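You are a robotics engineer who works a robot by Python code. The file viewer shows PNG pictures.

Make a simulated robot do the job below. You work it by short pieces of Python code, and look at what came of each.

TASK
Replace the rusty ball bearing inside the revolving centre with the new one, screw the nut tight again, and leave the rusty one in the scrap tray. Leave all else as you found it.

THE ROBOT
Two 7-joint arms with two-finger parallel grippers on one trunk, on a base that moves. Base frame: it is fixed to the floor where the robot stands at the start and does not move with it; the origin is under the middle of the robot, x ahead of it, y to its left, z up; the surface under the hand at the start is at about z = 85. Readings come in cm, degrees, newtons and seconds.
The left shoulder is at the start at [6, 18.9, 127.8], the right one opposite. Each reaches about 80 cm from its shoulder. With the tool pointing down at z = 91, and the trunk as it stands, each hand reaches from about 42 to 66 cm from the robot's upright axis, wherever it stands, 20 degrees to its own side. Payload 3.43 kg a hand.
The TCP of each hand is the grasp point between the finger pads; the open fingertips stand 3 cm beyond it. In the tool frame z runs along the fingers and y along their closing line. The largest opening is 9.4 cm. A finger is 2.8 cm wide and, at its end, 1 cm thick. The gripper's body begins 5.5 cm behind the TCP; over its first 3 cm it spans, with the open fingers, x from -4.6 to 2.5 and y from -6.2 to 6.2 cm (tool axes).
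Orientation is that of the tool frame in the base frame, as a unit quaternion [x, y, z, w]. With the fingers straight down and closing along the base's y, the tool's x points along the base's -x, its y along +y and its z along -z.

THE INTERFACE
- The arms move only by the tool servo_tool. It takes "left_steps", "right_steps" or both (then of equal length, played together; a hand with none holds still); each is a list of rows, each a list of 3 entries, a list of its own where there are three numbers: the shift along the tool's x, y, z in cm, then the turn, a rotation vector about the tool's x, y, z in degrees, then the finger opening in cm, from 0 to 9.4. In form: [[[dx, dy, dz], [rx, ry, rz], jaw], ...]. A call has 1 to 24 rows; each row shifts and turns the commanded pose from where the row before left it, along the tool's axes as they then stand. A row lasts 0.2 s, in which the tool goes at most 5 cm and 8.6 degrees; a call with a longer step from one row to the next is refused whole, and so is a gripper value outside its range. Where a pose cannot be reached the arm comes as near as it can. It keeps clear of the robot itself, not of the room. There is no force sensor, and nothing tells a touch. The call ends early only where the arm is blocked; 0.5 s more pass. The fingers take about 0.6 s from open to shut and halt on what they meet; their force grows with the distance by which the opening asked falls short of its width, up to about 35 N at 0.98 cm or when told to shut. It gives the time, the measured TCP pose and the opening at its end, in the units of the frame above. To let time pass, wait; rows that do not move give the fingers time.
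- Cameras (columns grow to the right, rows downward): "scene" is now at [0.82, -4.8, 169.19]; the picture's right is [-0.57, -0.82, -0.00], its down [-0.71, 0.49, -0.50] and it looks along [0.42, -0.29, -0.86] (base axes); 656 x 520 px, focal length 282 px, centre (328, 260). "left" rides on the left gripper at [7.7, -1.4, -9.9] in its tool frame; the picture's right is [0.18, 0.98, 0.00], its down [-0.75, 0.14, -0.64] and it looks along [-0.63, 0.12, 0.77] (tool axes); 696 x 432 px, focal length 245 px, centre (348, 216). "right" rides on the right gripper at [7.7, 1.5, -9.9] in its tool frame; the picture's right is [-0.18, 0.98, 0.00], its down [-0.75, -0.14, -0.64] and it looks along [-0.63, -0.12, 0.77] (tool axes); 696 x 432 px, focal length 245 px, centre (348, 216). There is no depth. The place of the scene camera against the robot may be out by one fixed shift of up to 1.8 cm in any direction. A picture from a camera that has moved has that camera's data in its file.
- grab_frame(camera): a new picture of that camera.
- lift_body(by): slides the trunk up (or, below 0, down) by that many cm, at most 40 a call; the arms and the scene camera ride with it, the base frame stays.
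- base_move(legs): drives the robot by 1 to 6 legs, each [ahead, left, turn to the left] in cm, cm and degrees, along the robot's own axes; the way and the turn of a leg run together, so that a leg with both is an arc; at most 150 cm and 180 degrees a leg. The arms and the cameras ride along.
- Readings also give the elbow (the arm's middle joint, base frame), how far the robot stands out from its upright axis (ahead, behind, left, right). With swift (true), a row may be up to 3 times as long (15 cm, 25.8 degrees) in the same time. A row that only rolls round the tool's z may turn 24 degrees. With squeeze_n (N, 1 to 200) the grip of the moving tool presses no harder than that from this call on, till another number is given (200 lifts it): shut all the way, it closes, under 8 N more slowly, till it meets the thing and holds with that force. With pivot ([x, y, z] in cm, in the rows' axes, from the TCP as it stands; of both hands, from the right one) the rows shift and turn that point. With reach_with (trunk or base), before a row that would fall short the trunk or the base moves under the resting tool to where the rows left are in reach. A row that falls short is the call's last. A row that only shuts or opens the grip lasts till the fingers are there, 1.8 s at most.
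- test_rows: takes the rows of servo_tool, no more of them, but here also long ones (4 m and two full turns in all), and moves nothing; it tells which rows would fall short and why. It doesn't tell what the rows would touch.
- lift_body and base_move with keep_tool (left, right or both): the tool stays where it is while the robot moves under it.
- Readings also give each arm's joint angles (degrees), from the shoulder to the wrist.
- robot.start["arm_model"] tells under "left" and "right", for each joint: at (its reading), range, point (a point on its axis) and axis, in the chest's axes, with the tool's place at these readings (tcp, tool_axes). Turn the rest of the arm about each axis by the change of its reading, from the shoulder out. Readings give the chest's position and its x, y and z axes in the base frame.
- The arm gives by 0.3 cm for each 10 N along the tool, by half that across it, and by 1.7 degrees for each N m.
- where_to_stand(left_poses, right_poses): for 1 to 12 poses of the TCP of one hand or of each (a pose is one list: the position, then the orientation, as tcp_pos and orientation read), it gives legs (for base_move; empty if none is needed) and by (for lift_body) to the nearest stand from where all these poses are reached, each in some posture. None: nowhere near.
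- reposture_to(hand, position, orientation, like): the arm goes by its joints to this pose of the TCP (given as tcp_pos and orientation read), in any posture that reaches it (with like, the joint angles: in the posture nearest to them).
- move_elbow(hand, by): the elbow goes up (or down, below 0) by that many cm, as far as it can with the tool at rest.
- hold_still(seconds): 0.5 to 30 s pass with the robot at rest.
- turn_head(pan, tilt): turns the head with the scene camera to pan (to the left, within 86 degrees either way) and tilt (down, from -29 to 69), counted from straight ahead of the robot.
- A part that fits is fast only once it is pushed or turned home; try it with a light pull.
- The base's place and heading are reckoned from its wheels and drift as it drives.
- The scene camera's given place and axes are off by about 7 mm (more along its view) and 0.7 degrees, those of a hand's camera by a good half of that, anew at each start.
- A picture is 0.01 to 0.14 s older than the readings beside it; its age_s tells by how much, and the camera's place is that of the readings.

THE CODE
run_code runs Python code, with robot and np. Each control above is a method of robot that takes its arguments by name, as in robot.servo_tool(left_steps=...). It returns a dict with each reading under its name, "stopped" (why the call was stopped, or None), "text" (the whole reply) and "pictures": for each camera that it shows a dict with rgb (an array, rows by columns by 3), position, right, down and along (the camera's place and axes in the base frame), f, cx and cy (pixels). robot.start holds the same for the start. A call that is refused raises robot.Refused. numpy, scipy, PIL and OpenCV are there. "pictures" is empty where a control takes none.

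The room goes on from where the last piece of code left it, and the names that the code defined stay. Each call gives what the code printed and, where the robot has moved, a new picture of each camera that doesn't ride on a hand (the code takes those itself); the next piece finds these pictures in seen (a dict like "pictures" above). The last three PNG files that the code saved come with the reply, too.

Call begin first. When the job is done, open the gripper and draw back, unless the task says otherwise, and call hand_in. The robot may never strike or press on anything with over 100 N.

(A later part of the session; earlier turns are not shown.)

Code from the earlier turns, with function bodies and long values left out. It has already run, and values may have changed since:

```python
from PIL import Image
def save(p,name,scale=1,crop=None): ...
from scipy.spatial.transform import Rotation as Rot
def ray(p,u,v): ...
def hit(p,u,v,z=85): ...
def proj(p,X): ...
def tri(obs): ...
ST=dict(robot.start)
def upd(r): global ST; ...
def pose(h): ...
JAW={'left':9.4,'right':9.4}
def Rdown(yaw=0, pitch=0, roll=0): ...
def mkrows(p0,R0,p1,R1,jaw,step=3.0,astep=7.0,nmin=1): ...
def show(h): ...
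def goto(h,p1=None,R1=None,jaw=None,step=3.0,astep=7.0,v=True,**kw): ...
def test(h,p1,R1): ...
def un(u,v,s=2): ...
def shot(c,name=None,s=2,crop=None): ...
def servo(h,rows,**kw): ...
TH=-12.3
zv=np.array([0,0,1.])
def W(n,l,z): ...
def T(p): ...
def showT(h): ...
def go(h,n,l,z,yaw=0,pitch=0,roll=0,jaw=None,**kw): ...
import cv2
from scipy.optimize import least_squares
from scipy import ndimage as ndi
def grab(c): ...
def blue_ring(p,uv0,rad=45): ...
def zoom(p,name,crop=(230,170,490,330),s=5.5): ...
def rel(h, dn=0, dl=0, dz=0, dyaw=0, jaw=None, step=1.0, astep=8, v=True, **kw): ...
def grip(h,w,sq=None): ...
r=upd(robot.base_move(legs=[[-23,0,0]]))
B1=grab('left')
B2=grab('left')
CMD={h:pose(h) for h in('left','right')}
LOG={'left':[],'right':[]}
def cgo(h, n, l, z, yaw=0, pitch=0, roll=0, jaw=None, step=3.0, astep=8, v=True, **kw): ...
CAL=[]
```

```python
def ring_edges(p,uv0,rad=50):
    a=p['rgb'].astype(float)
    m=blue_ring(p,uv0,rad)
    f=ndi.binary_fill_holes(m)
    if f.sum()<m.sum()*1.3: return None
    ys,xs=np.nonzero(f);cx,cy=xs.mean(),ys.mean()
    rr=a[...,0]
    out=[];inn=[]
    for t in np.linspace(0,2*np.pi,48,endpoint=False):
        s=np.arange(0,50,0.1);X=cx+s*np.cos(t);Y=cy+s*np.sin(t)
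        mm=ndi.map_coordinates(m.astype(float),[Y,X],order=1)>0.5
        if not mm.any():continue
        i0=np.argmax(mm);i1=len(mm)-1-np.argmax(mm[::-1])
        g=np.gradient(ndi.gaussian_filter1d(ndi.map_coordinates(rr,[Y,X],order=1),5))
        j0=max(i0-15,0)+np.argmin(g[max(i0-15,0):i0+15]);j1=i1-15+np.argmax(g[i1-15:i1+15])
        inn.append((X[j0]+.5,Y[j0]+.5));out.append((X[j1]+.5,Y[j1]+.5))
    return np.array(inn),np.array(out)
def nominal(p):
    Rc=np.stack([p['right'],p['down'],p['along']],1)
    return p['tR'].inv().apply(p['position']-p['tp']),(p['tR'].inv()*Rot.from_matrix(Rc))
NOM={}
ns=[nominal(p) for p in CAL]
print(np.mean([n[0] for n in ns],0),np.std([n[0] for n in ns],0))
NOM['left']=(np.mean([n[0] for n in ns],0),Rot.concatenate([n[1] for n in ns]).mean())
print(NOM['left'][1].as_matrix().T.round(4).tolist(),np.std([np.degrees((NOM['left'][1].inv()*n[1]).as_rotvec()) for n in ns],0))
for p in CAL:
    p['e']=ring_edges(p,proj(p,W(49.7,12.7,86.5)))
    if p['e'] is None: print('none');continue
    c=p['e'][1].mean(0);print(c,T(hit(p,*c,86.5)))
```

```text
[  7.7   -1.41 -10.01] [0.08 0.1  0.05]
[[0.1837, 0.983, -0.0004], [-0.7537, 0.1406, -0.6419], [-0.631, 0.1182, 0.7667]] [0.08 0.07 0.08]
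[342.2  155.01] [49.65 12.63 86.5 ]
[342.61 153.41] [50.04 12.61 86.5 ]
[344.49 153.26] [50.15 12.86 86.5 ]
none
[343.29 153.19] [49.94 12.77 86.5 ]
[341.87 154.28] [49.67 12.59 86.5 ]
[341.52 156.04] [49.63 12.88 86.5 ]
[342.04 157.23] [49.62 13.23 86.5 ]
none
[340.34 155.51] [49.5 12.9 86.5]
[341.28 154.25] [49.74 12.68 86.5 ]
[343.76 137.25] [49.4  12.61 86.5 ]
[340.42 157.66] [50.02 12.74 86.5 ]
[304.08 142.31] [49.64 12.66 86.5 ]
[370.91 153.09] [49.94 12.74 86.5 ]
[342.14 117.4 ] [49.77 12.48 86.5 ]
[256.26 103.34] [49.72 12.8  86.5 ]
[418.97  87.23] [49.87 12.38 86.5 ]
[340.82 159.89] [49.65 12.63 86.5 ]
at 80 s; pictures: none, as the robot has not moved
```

```python
def camR(p):
    return Rot.from_matrix(np.stack([p['right'],p['down'],p['along']],1))
def tool_from_cam(p,h):
    t,Rm=NOM[h];Rt=camR(p)*Rm.inv();return np.array(p['position'])-Rt.apply(t),Rt
def mkcam(p,tp,tR,mount):
    t,Rm=mount;M=(tR*Rm).as_matrix();q=dict(p);q.update(position=tp+tR.apply(t),right=M[:,0],down=M[:,1],along=M[:,2]);return q
def hits(p,uv,z):
    uv=np.atleast_2d(uv)
    d=p['along'][None]+np.outer((uv[:,0]-p['cx'])/p['f'],p['right'])+np.outer((uv[:,1]-p['cy'])/p['f'],p['down'])
    return p['position']+d*((z-p['position'][2])/d[:,2])[:,None]
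def mountx(h,x): return (NOM[h][0]+x[:3],NOM[h][1]*Rot.from_rotvec(np.radians(x[3:6])))
def calib(h,views,src,X0,verbose=True):
    vs=[p for p in views if p['e'] is not None]
    def per(x):
        out=[]
        for p in vs:
            tp,tR={'cam':lambda:tool_from_cam(p,h),'tcp':lambda:(p['tp'],p['tR']),'cmd':lambda:p['cmd']}[src]()
            q=mkcam(p,tp,tR,mountx(h,x))
            P=hits(q,p['e'][1],x[8])[:,:2]-x[6:8]
            # circle fit
            A=np.c_[2*P,np.ones(len(P))];s=np.linalg.lstsq(A,(P**2).sum(1),rcond=None)[0]
            r=np.sqrt(s[2]+s[0]**2+s[1]**2)
            out.append([s[0],s[1],r-x[9]])
        return np.array(out)
    def f(x):
        return np.r_[(per(x)/[0.05,0.05,0.02]).ravel(),x[:3]/0.3,x[3:6]/0.35]
    s=least_squares(f,np.r_[np.zeros(6),X0,1.8],loss='soft_l1')
    C=np.linalg.inv(s.jac.T@s.jac)
    print(src,'mount',s.x[:6],'X',T(s.x[6:9]),'r',s.x[9],'sd',np.sqrt(np.diag(C)),'rms',per(s.x).std(0).round(3))
    if verbose:print(per(s.x).T)
    return s.x
np.set_printoptions(precision=2,suppress=True,linewidth=200)
xc=calib('left',CAL,'cam',W(49.8,12.8,86.5))
xt=calib('left',CAL,'tcp',W(49.8,12.8,86.5))
xm=calib('left',CAL[:11],'cmd',W(49.8,12.8,86.5))
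for p in CAL[:11]:
    tp,tR=tool_from_cam(p,'left');print(T(tp-p['cmd'][0]),T(p['tp']-p['cmd'][0]),np.degrees(T((tR*p['cmd'][1].inv()).as_rotvec())),np.degrees(T((p['tR']*p['cmd'][1].inv()).as_rotvec())))
```

```text
cam mount [ 0.31  0.06 -0.07 -0.4   0.54  0.17] X [49.88 12.98 86.01] r 1.833066432005871 sd [0.15 0.12 0.18 0.35 0.36 0.24 0.03 0.03 0.18 0.02] rms [0.07 0.07 0.01]
[[-0.04  0.06 -0.05 -0.01 -0.03  0.11  0.07 -0.02  0.05 -0.1   0.1   0.02  0.17 -0.03 -0.04 -0.03 -0.03]
 [-0.02 -0.02  0.08  0.16 -0.06 -0.03  0.04  0.01  0.02 -0.02  0.08  0.16 -0.06 -0.12  0.03 -0.06 -0.02]
 [-0.   -0.01  0.01  0.    0.01  0.    0.01  0.    0.   -0.01  0.01 -0.    0.01 -0.01 -0.02 -0.01  0.01]]
tcp mount [ 0.25  0.23 -0.14 -0.12  0.09  0.08] X [49.82 12.96 86.15] r 1.8193551607103013 sd [0.11 0.08 0.1  0.26 0.24 0.19 0.03 0.03 0.08 0.01] rms [0.04 0.05 0.01]
[[ 0.01 -0.03  0.06  0.02 -0.01 -0.   -0.02 -0.08  0.03  0.02  0.    0.01 -0.06 -0.04  0.    0.01  0.12]
 [ 0.02 -0.01 -0.03 -0.02  0.    0.   -0.03 -0.11  0.14  0.07  0.03  0.01  0.04 -0.03  0.03 -0.02 -0.04]
 [-0.   -0.02 -0.   -0.01  0.01  0.01  0.01  0.   -0.    0.    0.01 -0.    0.   -0.    0.   -0.01  0.01]]
cmd mount [-0.03  0.27 -0.   -0.02  0.08  0.02] X [49.94 12.85 86.4 ] r 1.7661656893857625 sd [0.3  0.12 0.3  0.35 0.35 0.35 0.02 0.02 0.72 0.07] rms [0.03 0.02 0.01]
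[[ 0.05  0.02  0.01 -0.03 -0.    0.02 -0.02 -0.06 -0.  ]
 [ 0.05 -0.01 -0.03  0.01  0.03  0.01 -0.   -0.02 -0.01]
 [ 0.01 -0.   -0.   -0.01  0.01  0.    0.01 -0.   -0.01]]
[-0.11  0.04 -0.05] [-0.08  0.07 -0.05] [0.02 0.05 0.07] [0.   0.   0.01]
[-0.    0.12 -0.02] [-0.1   0.16 -0.08] [0.15 0.09 0.23] [0.1  0.05 0.29]
[-0.11  0.17  0.14] [-0.04  0.14  0.09] [-0.16  0.14  0.27] [-0.18  0.14  0.21]
[0.02 0.25 0.19] [-0.07  0.15  0.12] [-0.1   0.07  0.18] [0.   0.   0.07]
[-0.09  0.22  0.14] [-0.03  0.11  0.09] [-0.    0.13  0.17] [-0.11  0.2   0.07]
[-0.1   0.04  0.08] [-0.1   0.08  0.09] [-0.09  0.04  0.02] [-0.01  0.11  0.01]
[0.02 0.13 0.06] [-0.14  0.08  0.09] [-0.01  0.06  0.05] [ 0.11 -0.03  0.07]
[0.01 0.23 0.13] [-0.12  0.09  0.1 ] [0.18 0.02 0.13] [0.   0.   0.12]
[0.   0.19 0.1 ] [-0.06  0.11  0.14] [-0.03  0.09 -0.24] [-0.16  0.05 -0.18]
[-0.05  0.2   0.12] [-0.1   0.03  0.12] [ 0.01  0.18 -0.01] [-0.05  0.25  0.07]
[-0.06  0.14  0.12] [-0.11  0.25  0.1 ] [0.22 0.1  0.17] [0.11 0.01 0.24]
at 80 s; pictures: none, as the robot has not moved
```

```python
MOUNT={'left':mountx('left',xt)}
NEWB=T(xt[6:9])
def cam(p,h,src='tcp'):
    tp,tR=(p['tp'],p['tR']) if src=='tcp' else p['cmd']
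    return mkcam(p,tp,tR,MOUNT[h])
def G(h):
    p=grab(h);p['cmd']=CMD[h]
    return cam(p,h) if h in MOUNT else p
def resync(h): CMD[h]=pose(h)
resync('left')
cgo('left',50,13,107)
resync('left')
cgo('left',50,-12.2,107)
C1=G('left');zoom(C1,'a.png',(230,190,490,400),5)
cgo('left',50,0,107,yaw=-90)
cgo('left',50,-2,100,yaw=-90)
C2=G('left');zoom(C2,'b.png',(0,0,696,432),2)
```

```text
left (50, 13, 107, 0, 0, 0) err [-0.08 -0.12  0.15] ang [0.   0.   0.13] w 9.41 q7 -7.0 t 82.0
left (50, -12.2, 107, 0, 0, 0) err [ 0.16  0.03 -0.35] ang [0.1  0.13 0.13] w 9.41 q7 27.4 t 84.3
left (50, 0, 107, -90, 0, 0) err [-0.   -0.09 -0.07] ang [-0.02  0.16 -0.04] w 9.41 q7 -79.0 t 87.1
left (50, -2, 100, -90, 0, 0) err [-0.01  0.12 -0.18] ang [0.32 0.03 0.12] w 9.41 q7 -75.2 t 88.3
at 88 s; pictures: scene, a.png, b.png
```

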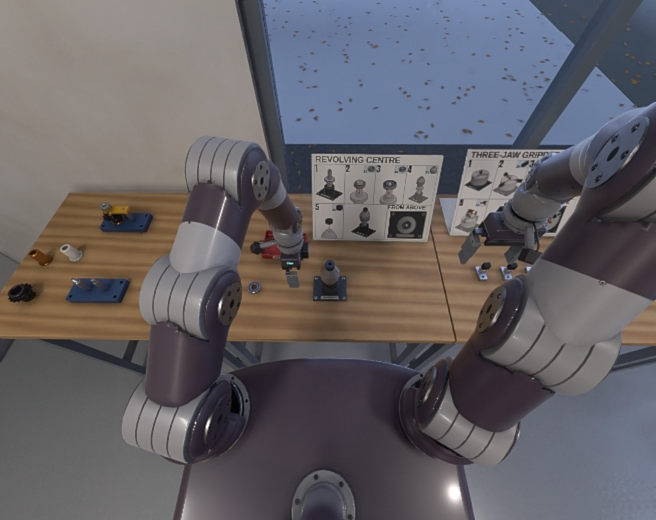

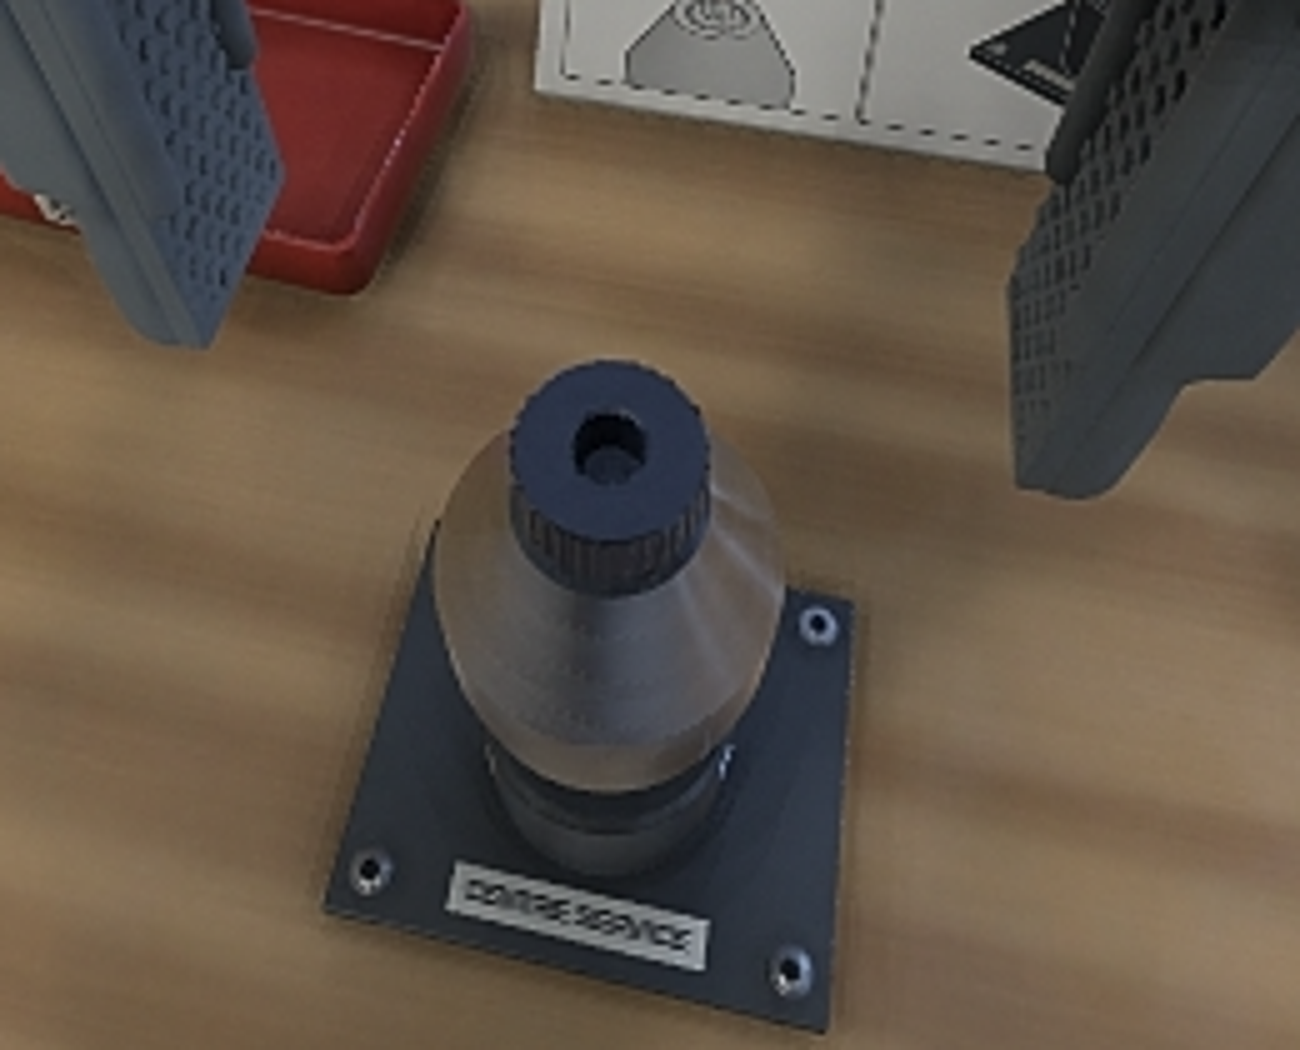

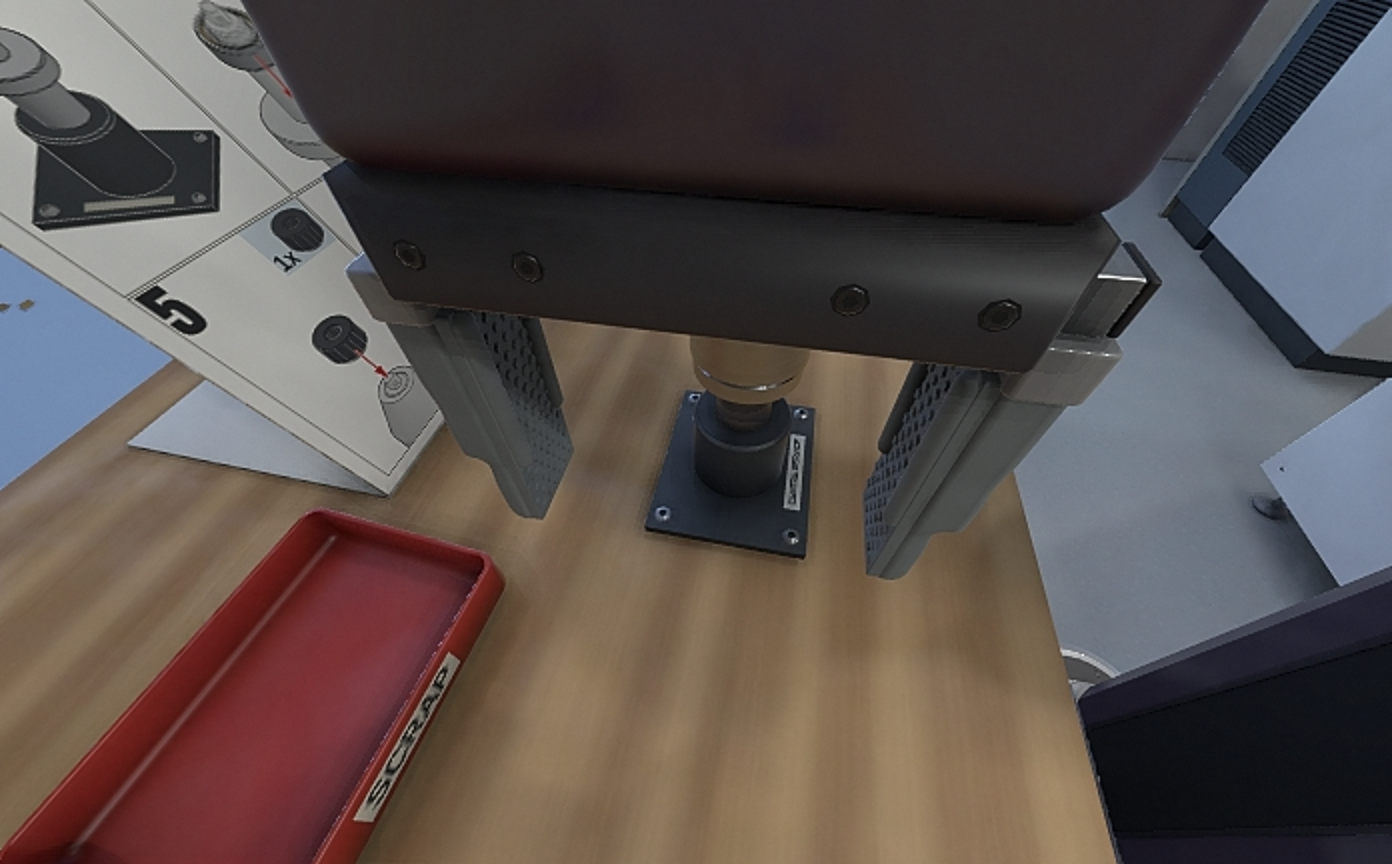

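```python
cgo('left',50,-2,107,yaw=-90)
NV=[C1]
for a in [(49,-4,107,-90),(49,-12.2,106,-90),(49,-12.2,106,-45),(43,-12.2,107,0),(49,-12.2,106,0),(49,-12.2,106,60),(49,-12.2,106,0)]:
    cgo('left',*a);NV.append(G('left'))
def sheet(ps,X,name,half=30,s=6,cols=4,marks=None):
    from PIL import ImageDraw
    rows=(len(ps)+cols-1)//cols;w=2*half*s
    sh=Image.new('RGB',(w*cols,w*rows));offs=[]
    for i,p in enumerate(ps):
        u,v=np.round(proj(p,X)).astype(int);offs.append((u-half,v-half))
        im=Image.fromarray(p['rgb']).crop((u-half,v-half,u+half,v+half)).resize((w,w),Image.BICUBIC)
        if marks:
            d=ImageDraw.Draw(im)
            for M in marks:
                for P in M:
                    a=(proj(p,P)-offs[-1])*s;d.ellipse((a[0]-1,a[1]-1,a[0]+1,a[1]+1),fill=(255,255,0))
        sh.paste(im.rotate(180),(w*(i%cols),w*(i//cols)))
    sh.save(name);return offs
def circ(n,l,z,r,k=24): return [W(n+r*np.cos(t),l+r*np.sin(t),z) for t in np.linspace(0,2*np.pi,k,endpoint=False)]
X0=hit(C1,696-(230+610/5),432-(190+447/5),99.7);print(T(X0))
sheet(NV,X0,'a.png')
```

```text
left (50, -2, 107, -90, 0, 0) err [-0.1   0.01 -0.04] ang [0.16 0.02 0.12] w 9.41 q7 -75.5 t 89.2
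left (49, -4, 107, -90, 0, 0) err [ 0.12  0.24 -0.17] ang [0.32 0.03 0.12] w 9.41 q7 -72.3 t 90.0
left (49, -12.2, 106, -90, 0, 0) err [ 0.15 -0.08 -0.24] ang [0.3  0.2  0.12] w 9.41 q7 -61.8 t 91.2
left (49, -12.2, 106, -45, 0, 0) err [ 0.08 -0.14 -0.28] ang [0.28 0.16 0.17] w 9.41 q7 -16.8 t 93.0
left (43, -12.2, 107, 0, 0, 0) err [ 0.07 -0.12 -0.29] ang [ 0.24 -0.09  0.13] w 9.41 q7 33.2 t 94.7
left (49, -12.2, 106, 0, 0, 0) err [ 0.02 -0.06 -0.25] ang [0.33 0.15 0.01] w 9.41 q7 28.3 t 95.9
left (49, -12.2, 106, 60, 0, 0) err [ 0.03 -0.06 -0.23] ang [ 0.46  0.34 -0.16] w 9.41 q7 87.7 t 98.4
left (49, -12.2, 106, 0, 0, 0) err [ 0.17  0.09 -0.15] ang [ 0.23  0.02 -0.1 ] w 9.41 q7 27.8 t 100.4
[ 50.28 -12.1   99.7 ]
at 100 s; pictures: scene, a.png
```

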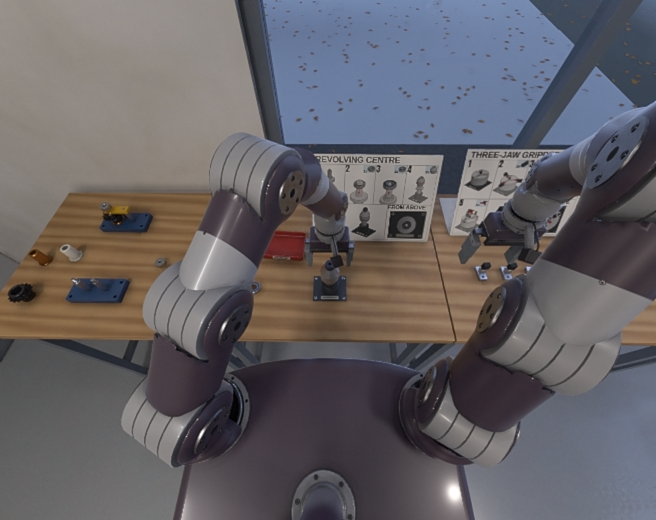

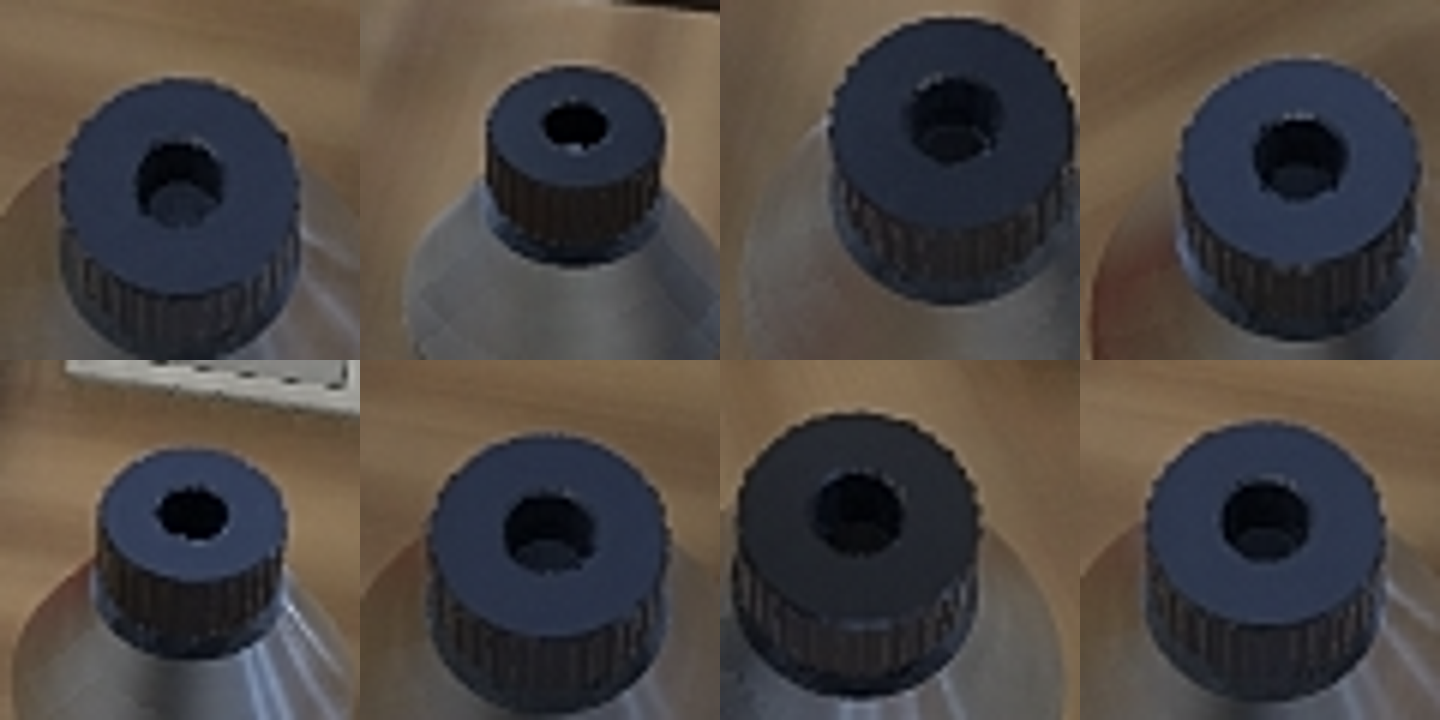

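```python
def unsheet(offs,pts,half=30,s=6,cols=4):
    w=2*half*s;out=[]
    for i,(x,y) in enumerate(pts):
        x-=w*(i%cols);y-=w*(i//cols);out.append((offs[i][0]+(w-x)/s,offs[i][1]+(w-y)/s))
    return out
offs=sheet(NV,X0,'a.png')
uv=unsheet(offs,[(180,182),(576,124),(953,119),(1300,157),(192,513),(549,531),(857,512),(1266,521)])
NUT,res=tri([(p,*u) for p,u in zip(NV,uv)]);print(T(NUT),res)
for p,u in zip(NV,uv):print(T(hit(p,*u,NUT[2])))
n0,l0,z0=T(NUT)
sheet(NV,NUT,'a.png',marks=[circ(n0,l0,z0,1.35),circ(n0,l0,z0-1.6,1.35)])
cgo('left',48,14,108)
cgo('right',49,-30,110)
resync('right')
cgo('right',n0,l0,106.5)
RV=[G('right')]
for a in [(n0,l0,106.5,-60),(n0,l0,106.5,-120),(n0,l0,106.5,-60),(n0-7,l0,106.5,0),(n0,l0,106.5,0),(n0,l0,106.5,60),(n0,l0,106.5,120),(n0,l0-7,106.5,90),(n0,l0,113,0),(n0,l0,107,0,20),(n0,l0,107,0,0,15)]:
    cgo('right',*a);RV.append(G('right'))
cgo('right',n0,l0,107)
offsR=sheet(RV,NUT,'b.png')
```

```text
[ 49.68 -12.26 101.03] [array([-0.9,  0.1]), array([-0.7,  0.6]), array([ 0.7, -0.5]), array([ 0.5, -0.1]), array([0.6, 0. ]), array([0.6, 0.4]), array([-0.6,  0.1]), array([-0.5, -1.3])]
[ 49.66 -12.2  101.03]
[ 49.73 -12.17 101.03]
[ 49.63 -12.3  101.03]
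[ 49.66 -12.29 101.03]
[ 49.68 -12.31 101.03]
[ 49.65 -12.3  101.03]
[ 49.63 -12.25 101.03]
[ 49.77 -12.21 101.03]
left (48, 14, 108, 0, 0, 0) err [ 0.1   0.28 -0.1 ] ang [0.23 0.02 0.01] w 9.41 q7 -9.3 t 103.1
right (49, -30, 110, 0, 0, 0) err [-0.21 -0.07  0.  ] ang [ 0.24 -0.09  0.13] w 9.4 q7 -0.9 t 105.7
right (np.float64(49.67651332180309), np.float64(-12.259004660285997), 106.5, 0, 0, 0) err [ 0.24  0.02 -0.09] ang [-0.01  0.11  0.13] w 9.4 q7 24.5 t 107.6
right (np.float64(49.67651332180309), np.float64(-12.259004660285997), 106.5, -60, 0, 0) err [ 0.02 -0.11 -0.23] ang [-0.3  -0.12 -0.29] w 9.4 q7 85.6 t 109.6
right (np.float64(49.67651332180309), np.float64(-12.259004660285997), 106.5, -120, 0, 0) err [ 0.17  0.03 -0.09] ang [-0.46  0.23  0.1 ] w 9.4 q7 145.0 t 112.1
right (np.float64(49.67651332180309), np.float64(-12.259004660285997), 106.5, -60, 0, 0) err [ 0.07  0.   -0.15] ang [-0.16  0.2   0.03] w 9.4 q7 84.6 t 114.1
right (np.float64(42.67651332180309), np.float64(-12.259004660285997), 106.5, 0, 0, 0) err [ 0.01 -0.08 -0.23] ang [-0.34 -0.04  0.24] w 9.4 q7 29.8 t 116.3
right (np.float64(49.67651332180309), np.float64(-12.259004660285997), 106.5, 0, 0, 0) err [ 0.14 -0.12 -0.03] ang [-0.25  0.2  -0.22] w 9.4 q7 24.9 t 117.2
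right (np.float64(49.67651332180309), np.float64(-12.259004660285997), 106.5, 60, 0, 0) err [ 0.1  -0.13 -0.15] ang [-0.3   0.21 -0.05] w 9.4 q7 -35.2 t 119.2
right (np.float64(49.67651332180309), np.float64(-12.259004660285997), 106.5, 120, 0, 0) err [-0.   -0.09 -0.19] ang [-0.42  0.19 -0.04] w 9.4 q7 -95.0 t 121.2
right (np.float64(49.67651332180309), np.float64(-19.259004660285996), 106.5, 90, 0, 0) err [ 0.06 -0.12 -0.1 ] ang [-0.43  0.2   0.12] w 9.4 q7 -74.2 t 122.5
right (np.float64(49.67651332180309), np.float64(-12.259004660285997), 113, 0, 0, 0) err [ 0.04 -0.07 -0.11] ang [-0.23 -0.02 -0.22] w 9.4 q7 25.0 t 125.4
right (np.float64(49.67651332180309), np.float64(-12.259004660285997), 107, 0, 20, 0) err [ 0.04 -0.16 -0.16] ang [-0.32  0.17  0.13] w 9.4 q7 80.0 t 126.4
right (np.float64(49.67651332180309), np.float64(-12.259004660285997), 107, 0, 0, 15) err [ 0.1  -0.06 -0.2 ] ang [-0.23  0.21 -0.06] w 9.4 q7 -10.0 t 127.8
right (np.float64(49.67651332180309), np.float64(-12.259004660285997), 107, 0, 0, 0) err [ 0.13 -0.03 -0.19] ang [-0.34 -0.04 -0.1 ] w 9.4 q7 25.1 t 128.7
at 129 s; pictures: scene, a.png, b.png
```

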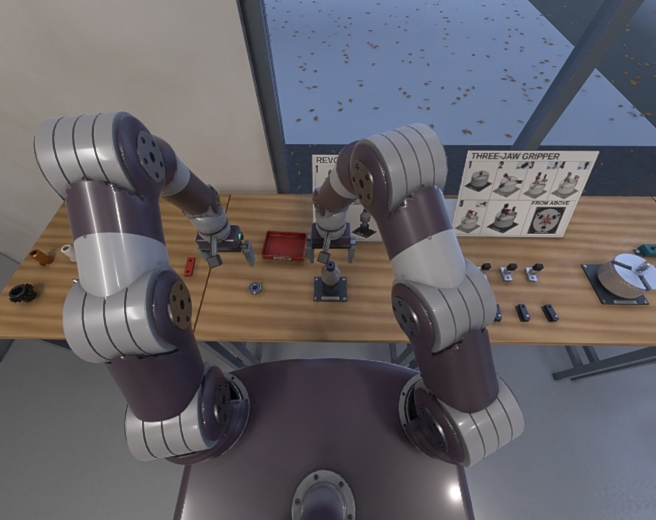

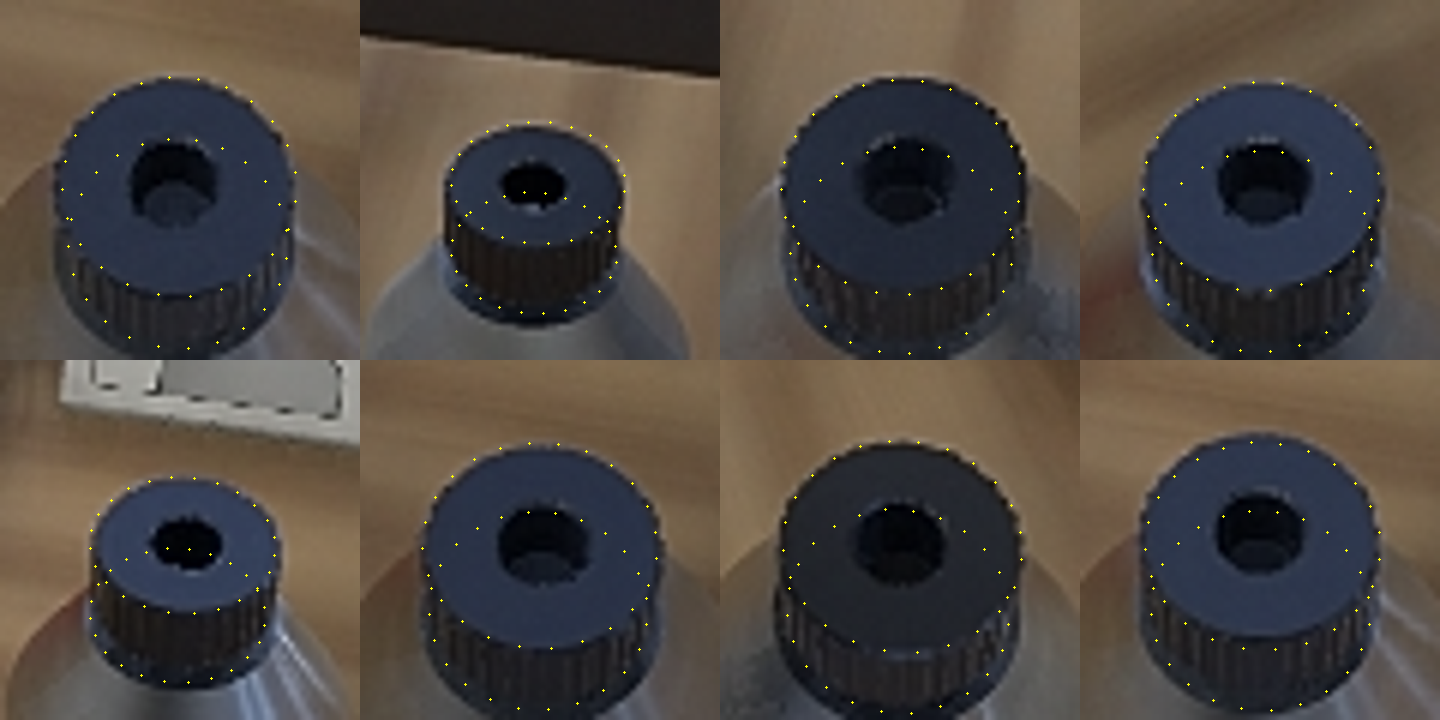

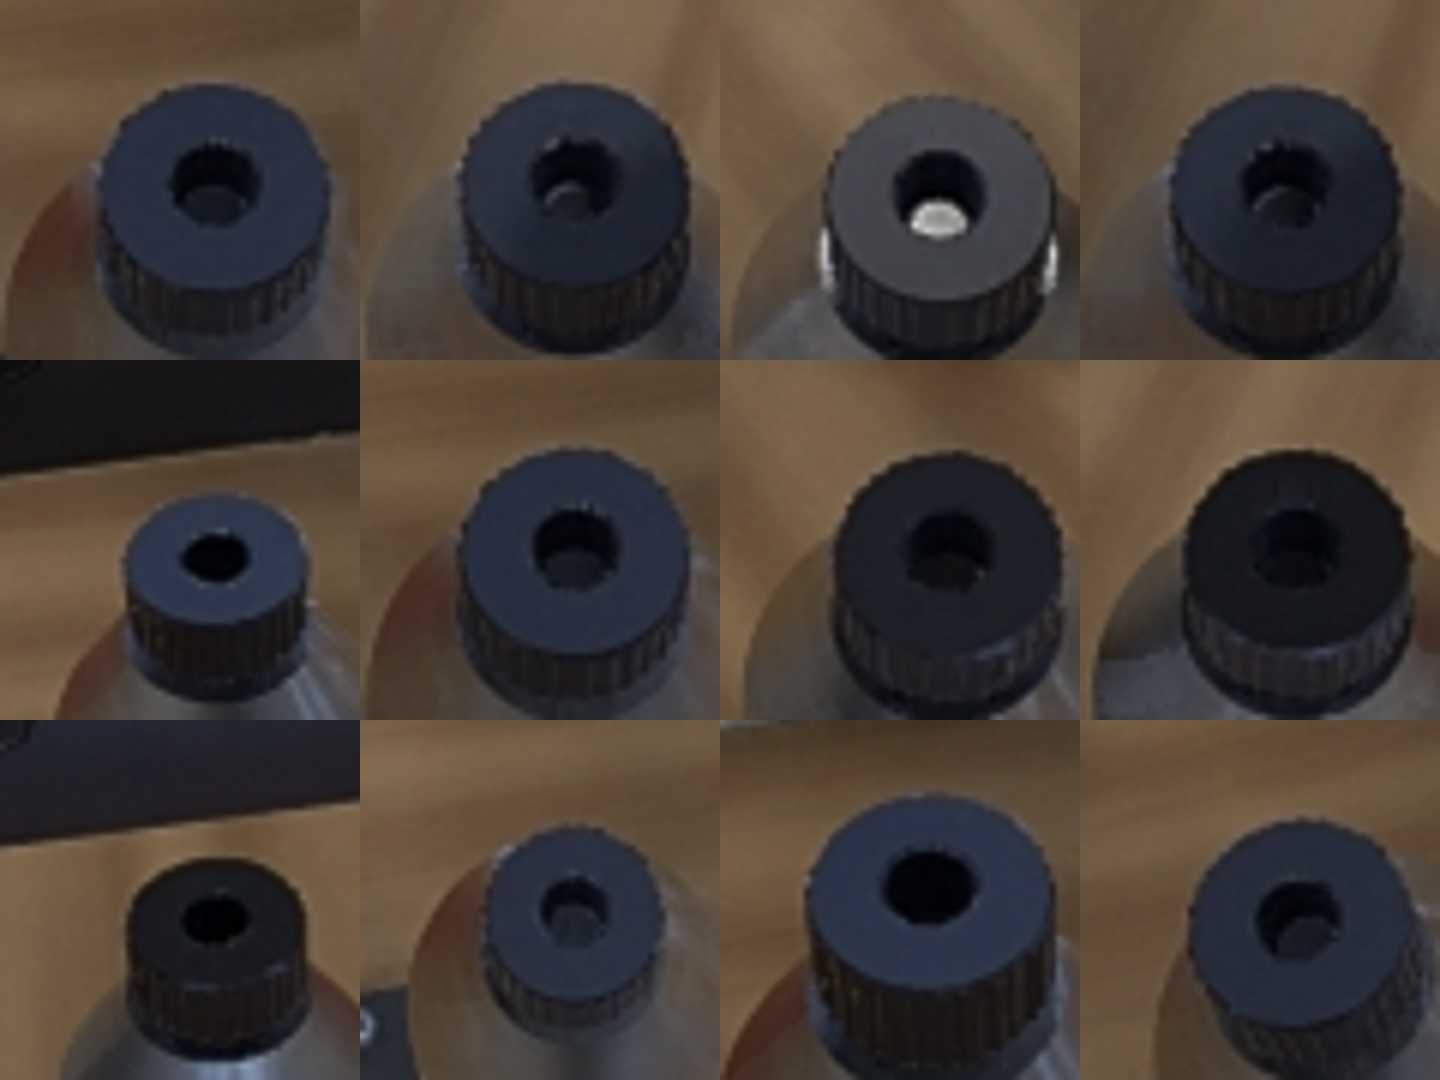

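```python
n0,l0,z0=[float(x) for x in T(NUT)]
ptsR=[(215,181),(575,180),(940,191),(1286,183),(216,557),(576,547),(949,548),(1297,545),(216,918),(574,911),(930,886),(1298,918)]
uvR=unsheet(offsR,ptsR)
ns=[nominal(p) for p in RV]
NOM['right']=(np.mean([n[0] for n in ns],0),Rot.concatenate([n[1] for n in ns]).mean());print(NOM['right'][0])
for src in('tcp','cmd'):
    def f(x):
        r=[]
        for p,u in zip(RV,uvR):
            tp,tR=(p['tp'],p['tR']) if src=='tcp' else p['cmd']
            r+=list((proj(mkcam(p,tp,tR,mountx('right',x)),x[6:9])-u)/0.7)
        return np.r_[r,x[:3]/0.3,x[3:6]/0.35]
    s=least_squares(f,np.r_[np.zeros(6),NUT]);C=np.linalg.inv(s.jac.T@s.jac)
    print(src,s.x[:6],T(s.x[6:9]),np.sqrt(np.diag(C)),'\n',(s.fun[:24]*0.7).reshape(-1,2).T)
    if src=='tcp':xr=s.x
    else:xrc=s.x
MOUNT['right']=mountx('right',xr)
print(np.mean([l[4] for l in LOG['right'][-12:]],0),np.mean([l[5] for l in LOG['right'][-12:]],0))
```

```text
[  7.7    1.44 -10.01]
tcp [ 0.22  0.39 -0.56  0.08  0.36  0.17] [ 49.7  -12.21 100.82] [0.09 0.09 0.15 0.27 0.27 0.27 0.02 0.02 0.14] 
 [[ 0.31  1.13  0.31 -0.13 -0.41 -0.98  1.26 -1.66  0.51  1.    0.16 -1.17]
 [-0.92 -0.86  0.8   0.58  0.48 -0.42 -0.11  0.07 -0.08 -0.61  0.3   0.76]]
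cmd [ 0.12  0.35 -0.56  0.16  0.45 -0.03] [ 49.62 -12.11 101.14] [0.09 0.09 0.15 0.27 0.27 0.27 0.02 0.02 0.13] 
 [[ 2.3   0.25  0.17 -0.25 -0.56 -1.54  0.74 -0.17  0.8   0.76 -1.28 -0.79]
 [ 1.11 -1.04 -0.08 -0.54  0.15  1.11 -0.63 -0.02  0.15 -0.85  0.28  0.3 ]]
[ 0.07 -0.08 -0.15] [-0.31  0.12 -0.03]
at 129 s; pictures: none, as the robot has not moved
```

```python
AX=(49.69,-12.23)
def adjust(h,k=10):
    e=np.mean([l[4] for l in LOG[h][-k:]],0);ea=np.mean([l[5] for l in LOG[h][-k:]],0)
    p,R=CMD[h];CMD[h]=(p+W(*e),Rot.from_rotvec(np.radians(W(*ea)))*R);LOG[h].clear();print('adj',e,ea)
adjust('right',12);adjust('left',8)
def ctest(h,n,l,z,yaw=0,pitch=0,roll=0):
    p0,R0=CMD[h]
    rows=mkrows(p0,R0,W(n,l,z),Rdown(TH+yaw,pitch,roll),JAW[h],4.9,8.5)
    print((n,l,z,yaw,pitch,roll),robot.test_rows(**{h+'_steps':rows})['text'][:500])
for yaw,pit in[(-90,65),(-70,65),(-70,55),(-90,55),(-60,50)]:
    d=16;ctest('left',AX[0]-d*np.cos(np.radians(yaw)),AX[1]-d*np.sin(np.radians(yaw)),102,yaw,pit)
```

```text
adj [ 0.07 -0.08 -0.15] [-0.31  0.12 -0.03]
adj [ 0.09  0.02 -0.21] [0.3  0.1  0.04]
(np.float64(49.69), np.float64(3.7699999999999996), 102, -90, 65, 0) left hand would fall short: row 11, 12, 13 (row 11: joint 6 at its end (1 is at the shoulder); short by 0.8 cm and 7.0 degrees; another posture of the arm reaches the last pose; with reach_with the robot looks for a place from which the rows are in reach)
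(np.float64(44.217677706789296), np.float64(2.8050819325745326), 102, -70, 65, 0) left hand would fall short: row 10, 11 (row 10: joint 6, 7 at its end (1 is at the shoulder); short by 0.8 cm and 7.0 degrees; another posture of the arm reaches the last pose; with reach_with the robot looks for a place from which the rows are in reach)
(np.float64(44.217677706789296), np.float64(2.8050819325745326), 102, -70, 55, 0) every row is in reach
(np.float64(49.69), np.float64(3.7699999999999996), 102, -90, 55, 0) left hand would fall short: row 12, 13 (row 12: joint 6 at its end (1 is at the shoulder); short by 0.3 cm and 3.0 degrees; another posture of the arm reaches the last pose; with reach_with the robot looks for a place from which the rows are in reach)
(np.float64(41.69), np.float64(1.6264064605510171), 102, -60, 50, 0) every row is in reach
at 129 s; pictures: scene
```

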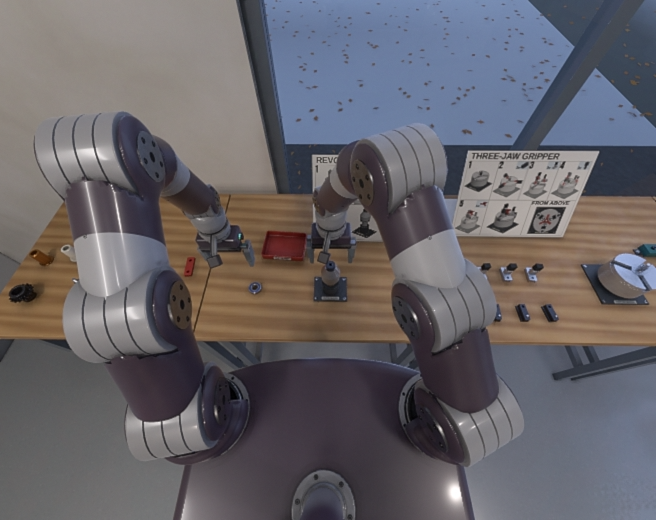

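```python
def sidepose(h,yaw,d,z,pit): return (AX[0]-d*float(np.cos(np.radians(yaw))),AX[1]-d*float(np.sin(np.radians(yaw))),z,yaw,pit)
sp=sidepose('left',-62,12.5,100,52)
ctest('left',*sp)
cgo('left',*sidepose('left',-62,18,103,52))
cgo('left',*sp)
V0=G('left');zoom(V0,'a.png',(0,0,696,432),2)
def side(p,name,zc=98,hw=45,hh=45,s=10,marks=None):
    from PIL import ImageDraw
    X=W(*AX,zc);u,v=proj(p,X);u2,v2=proj(p,X+zv)
    ang=np.arctan2(u2-u,v2-v)
    # upright crop
    c,s_=np.cos(ang),np.sin(ang)
    up=np.array([u2-u,v2-v]);up/=np.linalg.norm(up);rt=np.array([-up[1],up[0]])
    M=np.array([[rt[0]/s,-up[0]/s,0],[rt[1]/s,-up[1]/s,0]]);M[:,2]=np.array([u-.5,v-.5])-M[:,:2]@[hw*s-.5,hh*s-.5]
    im=cv2.warpAffine(np.ascontiguousarray(p['rgb']),M,(2*hw*s,2*hh*s),flags=cv2.INTER_CUBIC|cv2.WARP_INVERSE_MAP)
    im=Image.fromarray(im);d=ImageDraw.Draw(im)
    def tp(P):
        q=proj(p,P)-[u,v];return (hw*s+q@rt*s,hh*s-q@up*s)
    for z in range(85,112):
        x,y=tp(W(*AX,z));d.line((0,y,25,y),fill=(255,255,0));d.text((28,y-5),str(z),fill=(255,255,0))
    if marks:
        for Mk in marks:
            for P in Mk:
                x,y=tp(P);d.ellipse((x-1,y-1,x+1,y+1),fill=(255,0,0))
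    if name:im.save(name)
    return im
side(V0,'b.png',96,60,70,7)
```

```text
(43.82160546517636, -1.1931550892634153, 100, -62, 52, 0) every row is in reach
left (41.23951186985396, 3.6630566714606836, 103, -62, 52, 0) err [ 0.08 -0.08 -0.06] ang [-0.04 -0.18  0.12] w 9.41 q7 -165.8 t 131.7
left (43.82160546517636, -1.1931550892634153, 100, -62, 52, 0) err [ 0.03  0.07 -0.05] ang [-0.21  0.07 -0.21] w 9.41 q7 -168.7 t 132.8
at 133 s; pictures: scene, a.png, b.png
```

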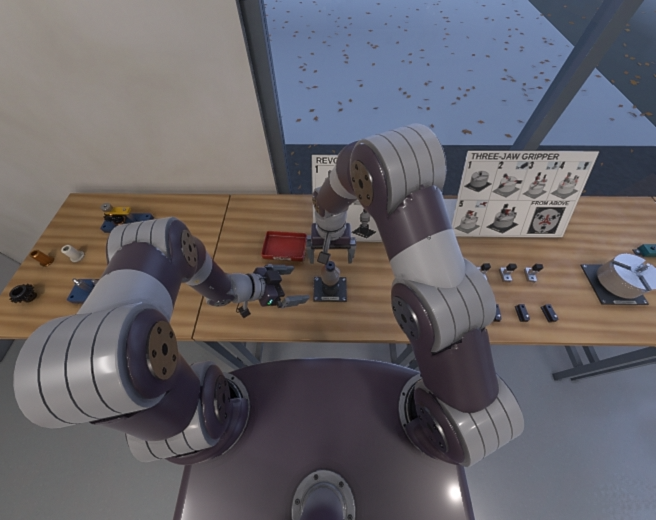

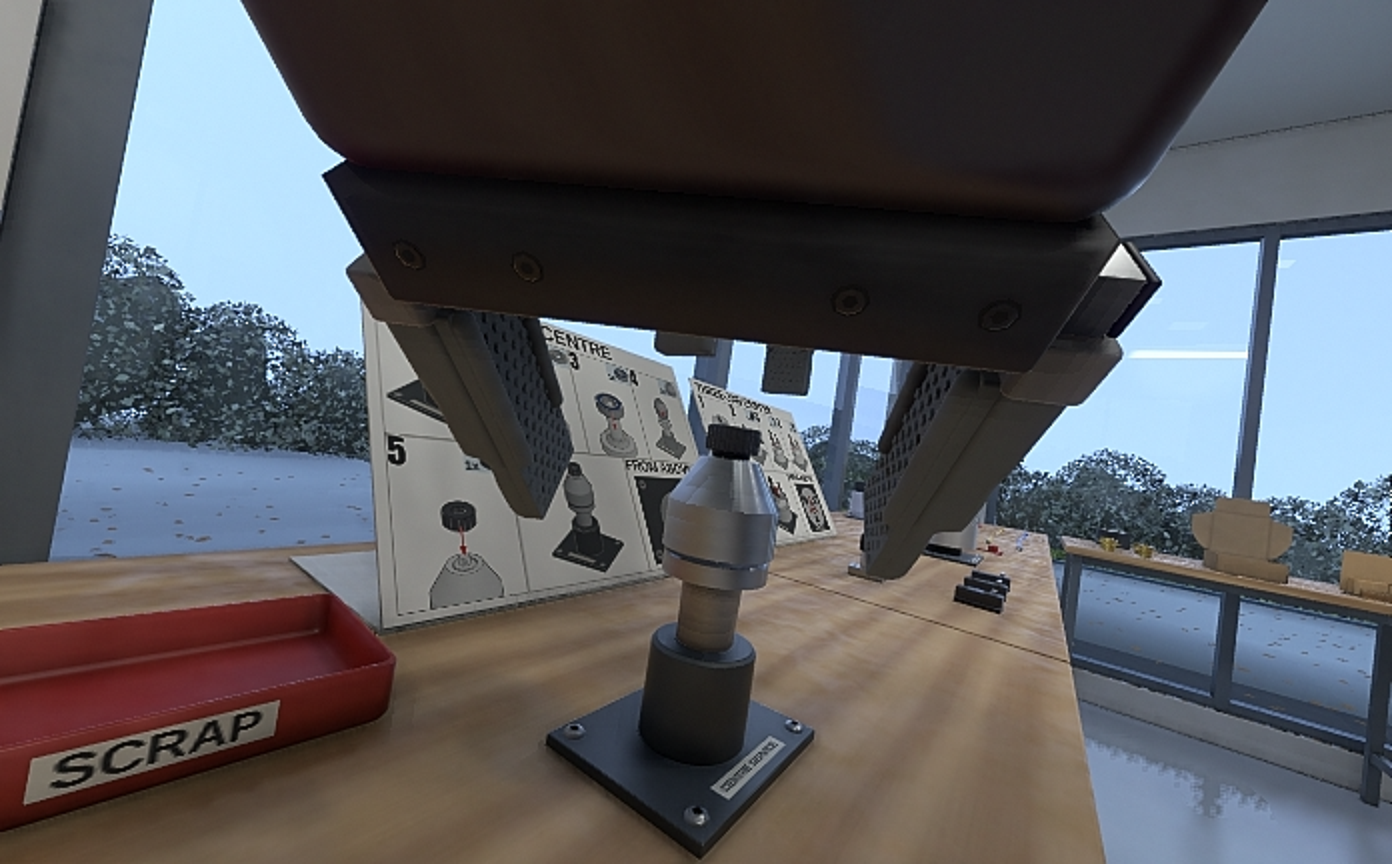

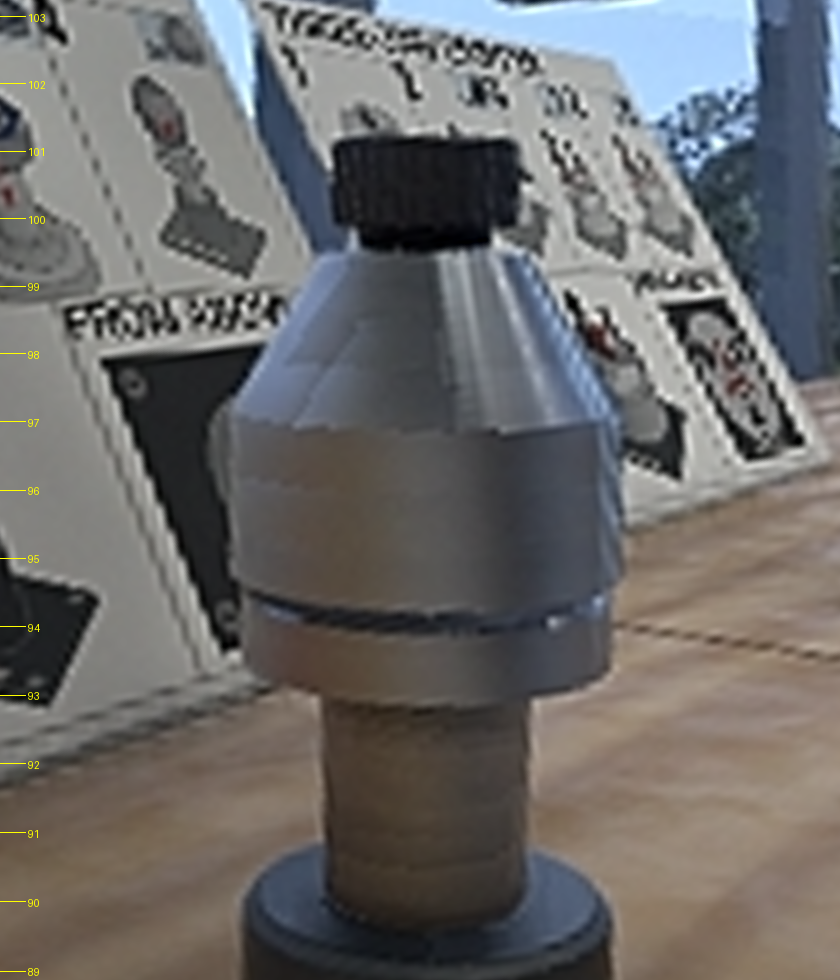

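```python
YAW={'right':0.0,'left':None}
def spin(h,yaw1,dz=0,rate=20,**kw):
    p0,R0=CMD[h];d=yaw1-YAW[h];n=int(max(1,np.ceil(abs(d)/(rate if dz==0 else min(rate,8.5)))))
    rows=[[[0,0,-dz/n],[0,0,-d/n],JAW[h]]]*n
    r=servo(h,rows,**kw)
    CMD[h]=(p0+dz*zv,R0*Rot.from_euler('z',-d,degrees=True));YAW[h]=yaw1
    rep(h);return r
def rep(h):
    p,R=pose(h);p1,R1=CMD[h]
    print(h,'cmd',T(p1),YAW[h],'err',T(p-p1),'ang',np.degrees(T((R*R1.inv()).as_rotvec())),'w',ST[h+'_gripper_width'],'q7',ST[h+'_joint angles'][6],'t',ST['time_s'])
def mv(h,n=None,l=None,z=None,dn=0,dl=0,dz=0,step=1.0,jaw=None,v=True,**kw):
    p0,R0=CMD[h];t=T(p0)
    p1=W((t[0] if n is None else n)+dn,(t[1] if l is None else l)+dl,(t[2] if z is None else z)+dz)
    if jaw is not None:JAW[h]=jaw
    r=servo(h,mkrows(p0,R0,p1,R0,JAW[h],step),**kw);CMD[h]=(p1,R0)
    if v:rep(h)
    return r
def grip(h,w,sq=None):
    JAW[h]=w
    kw={} if sq is None else dict(squeeze_n=sq)
    r=servo(h,[[[0,0,0],[0,0,0],w]],**kw);rep(h);return r
cgo('right',*AX,107,0,jaw=4.5)
spin('right',-130)
mv('right',z=104.5)
mv('right',z=102.9,step=0.5)
V1=G('left');side(V1,'b.png',99,60,50,8)
N1=G('right');zoom(N1,'a.png')
```

```text
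right (49.69, -12.23, 107, 0, 0, 0) err [ 0.23 -0.02 -0.01] ang [-0.1  -0.13  0.01] w 4.53 q7 24.7 t 133.6
right cmd [ 49.69 -12.23 107.  ] -130 err [-0.11 -0.1   0.15] ang [ 0.2   0.12 -0.36] w 4.53 q7 154.7 t 135.5
right cmd [ 49.69 -12.23 104.5 ] -130 err [ 0.05 -0.09  0.13] ang [ 0.    0.   -0.25] w 4.53 q7 154.4 t 136.5
right cmd [ 49.69 -12.23 102.9 ] -130 err [-0.03  0.01  0.03] ang [ 0.    0.   -0.25] w 4.53 q7 154.4 t 137.7
at 138 s; pictures: scene, b.png, a.png
```

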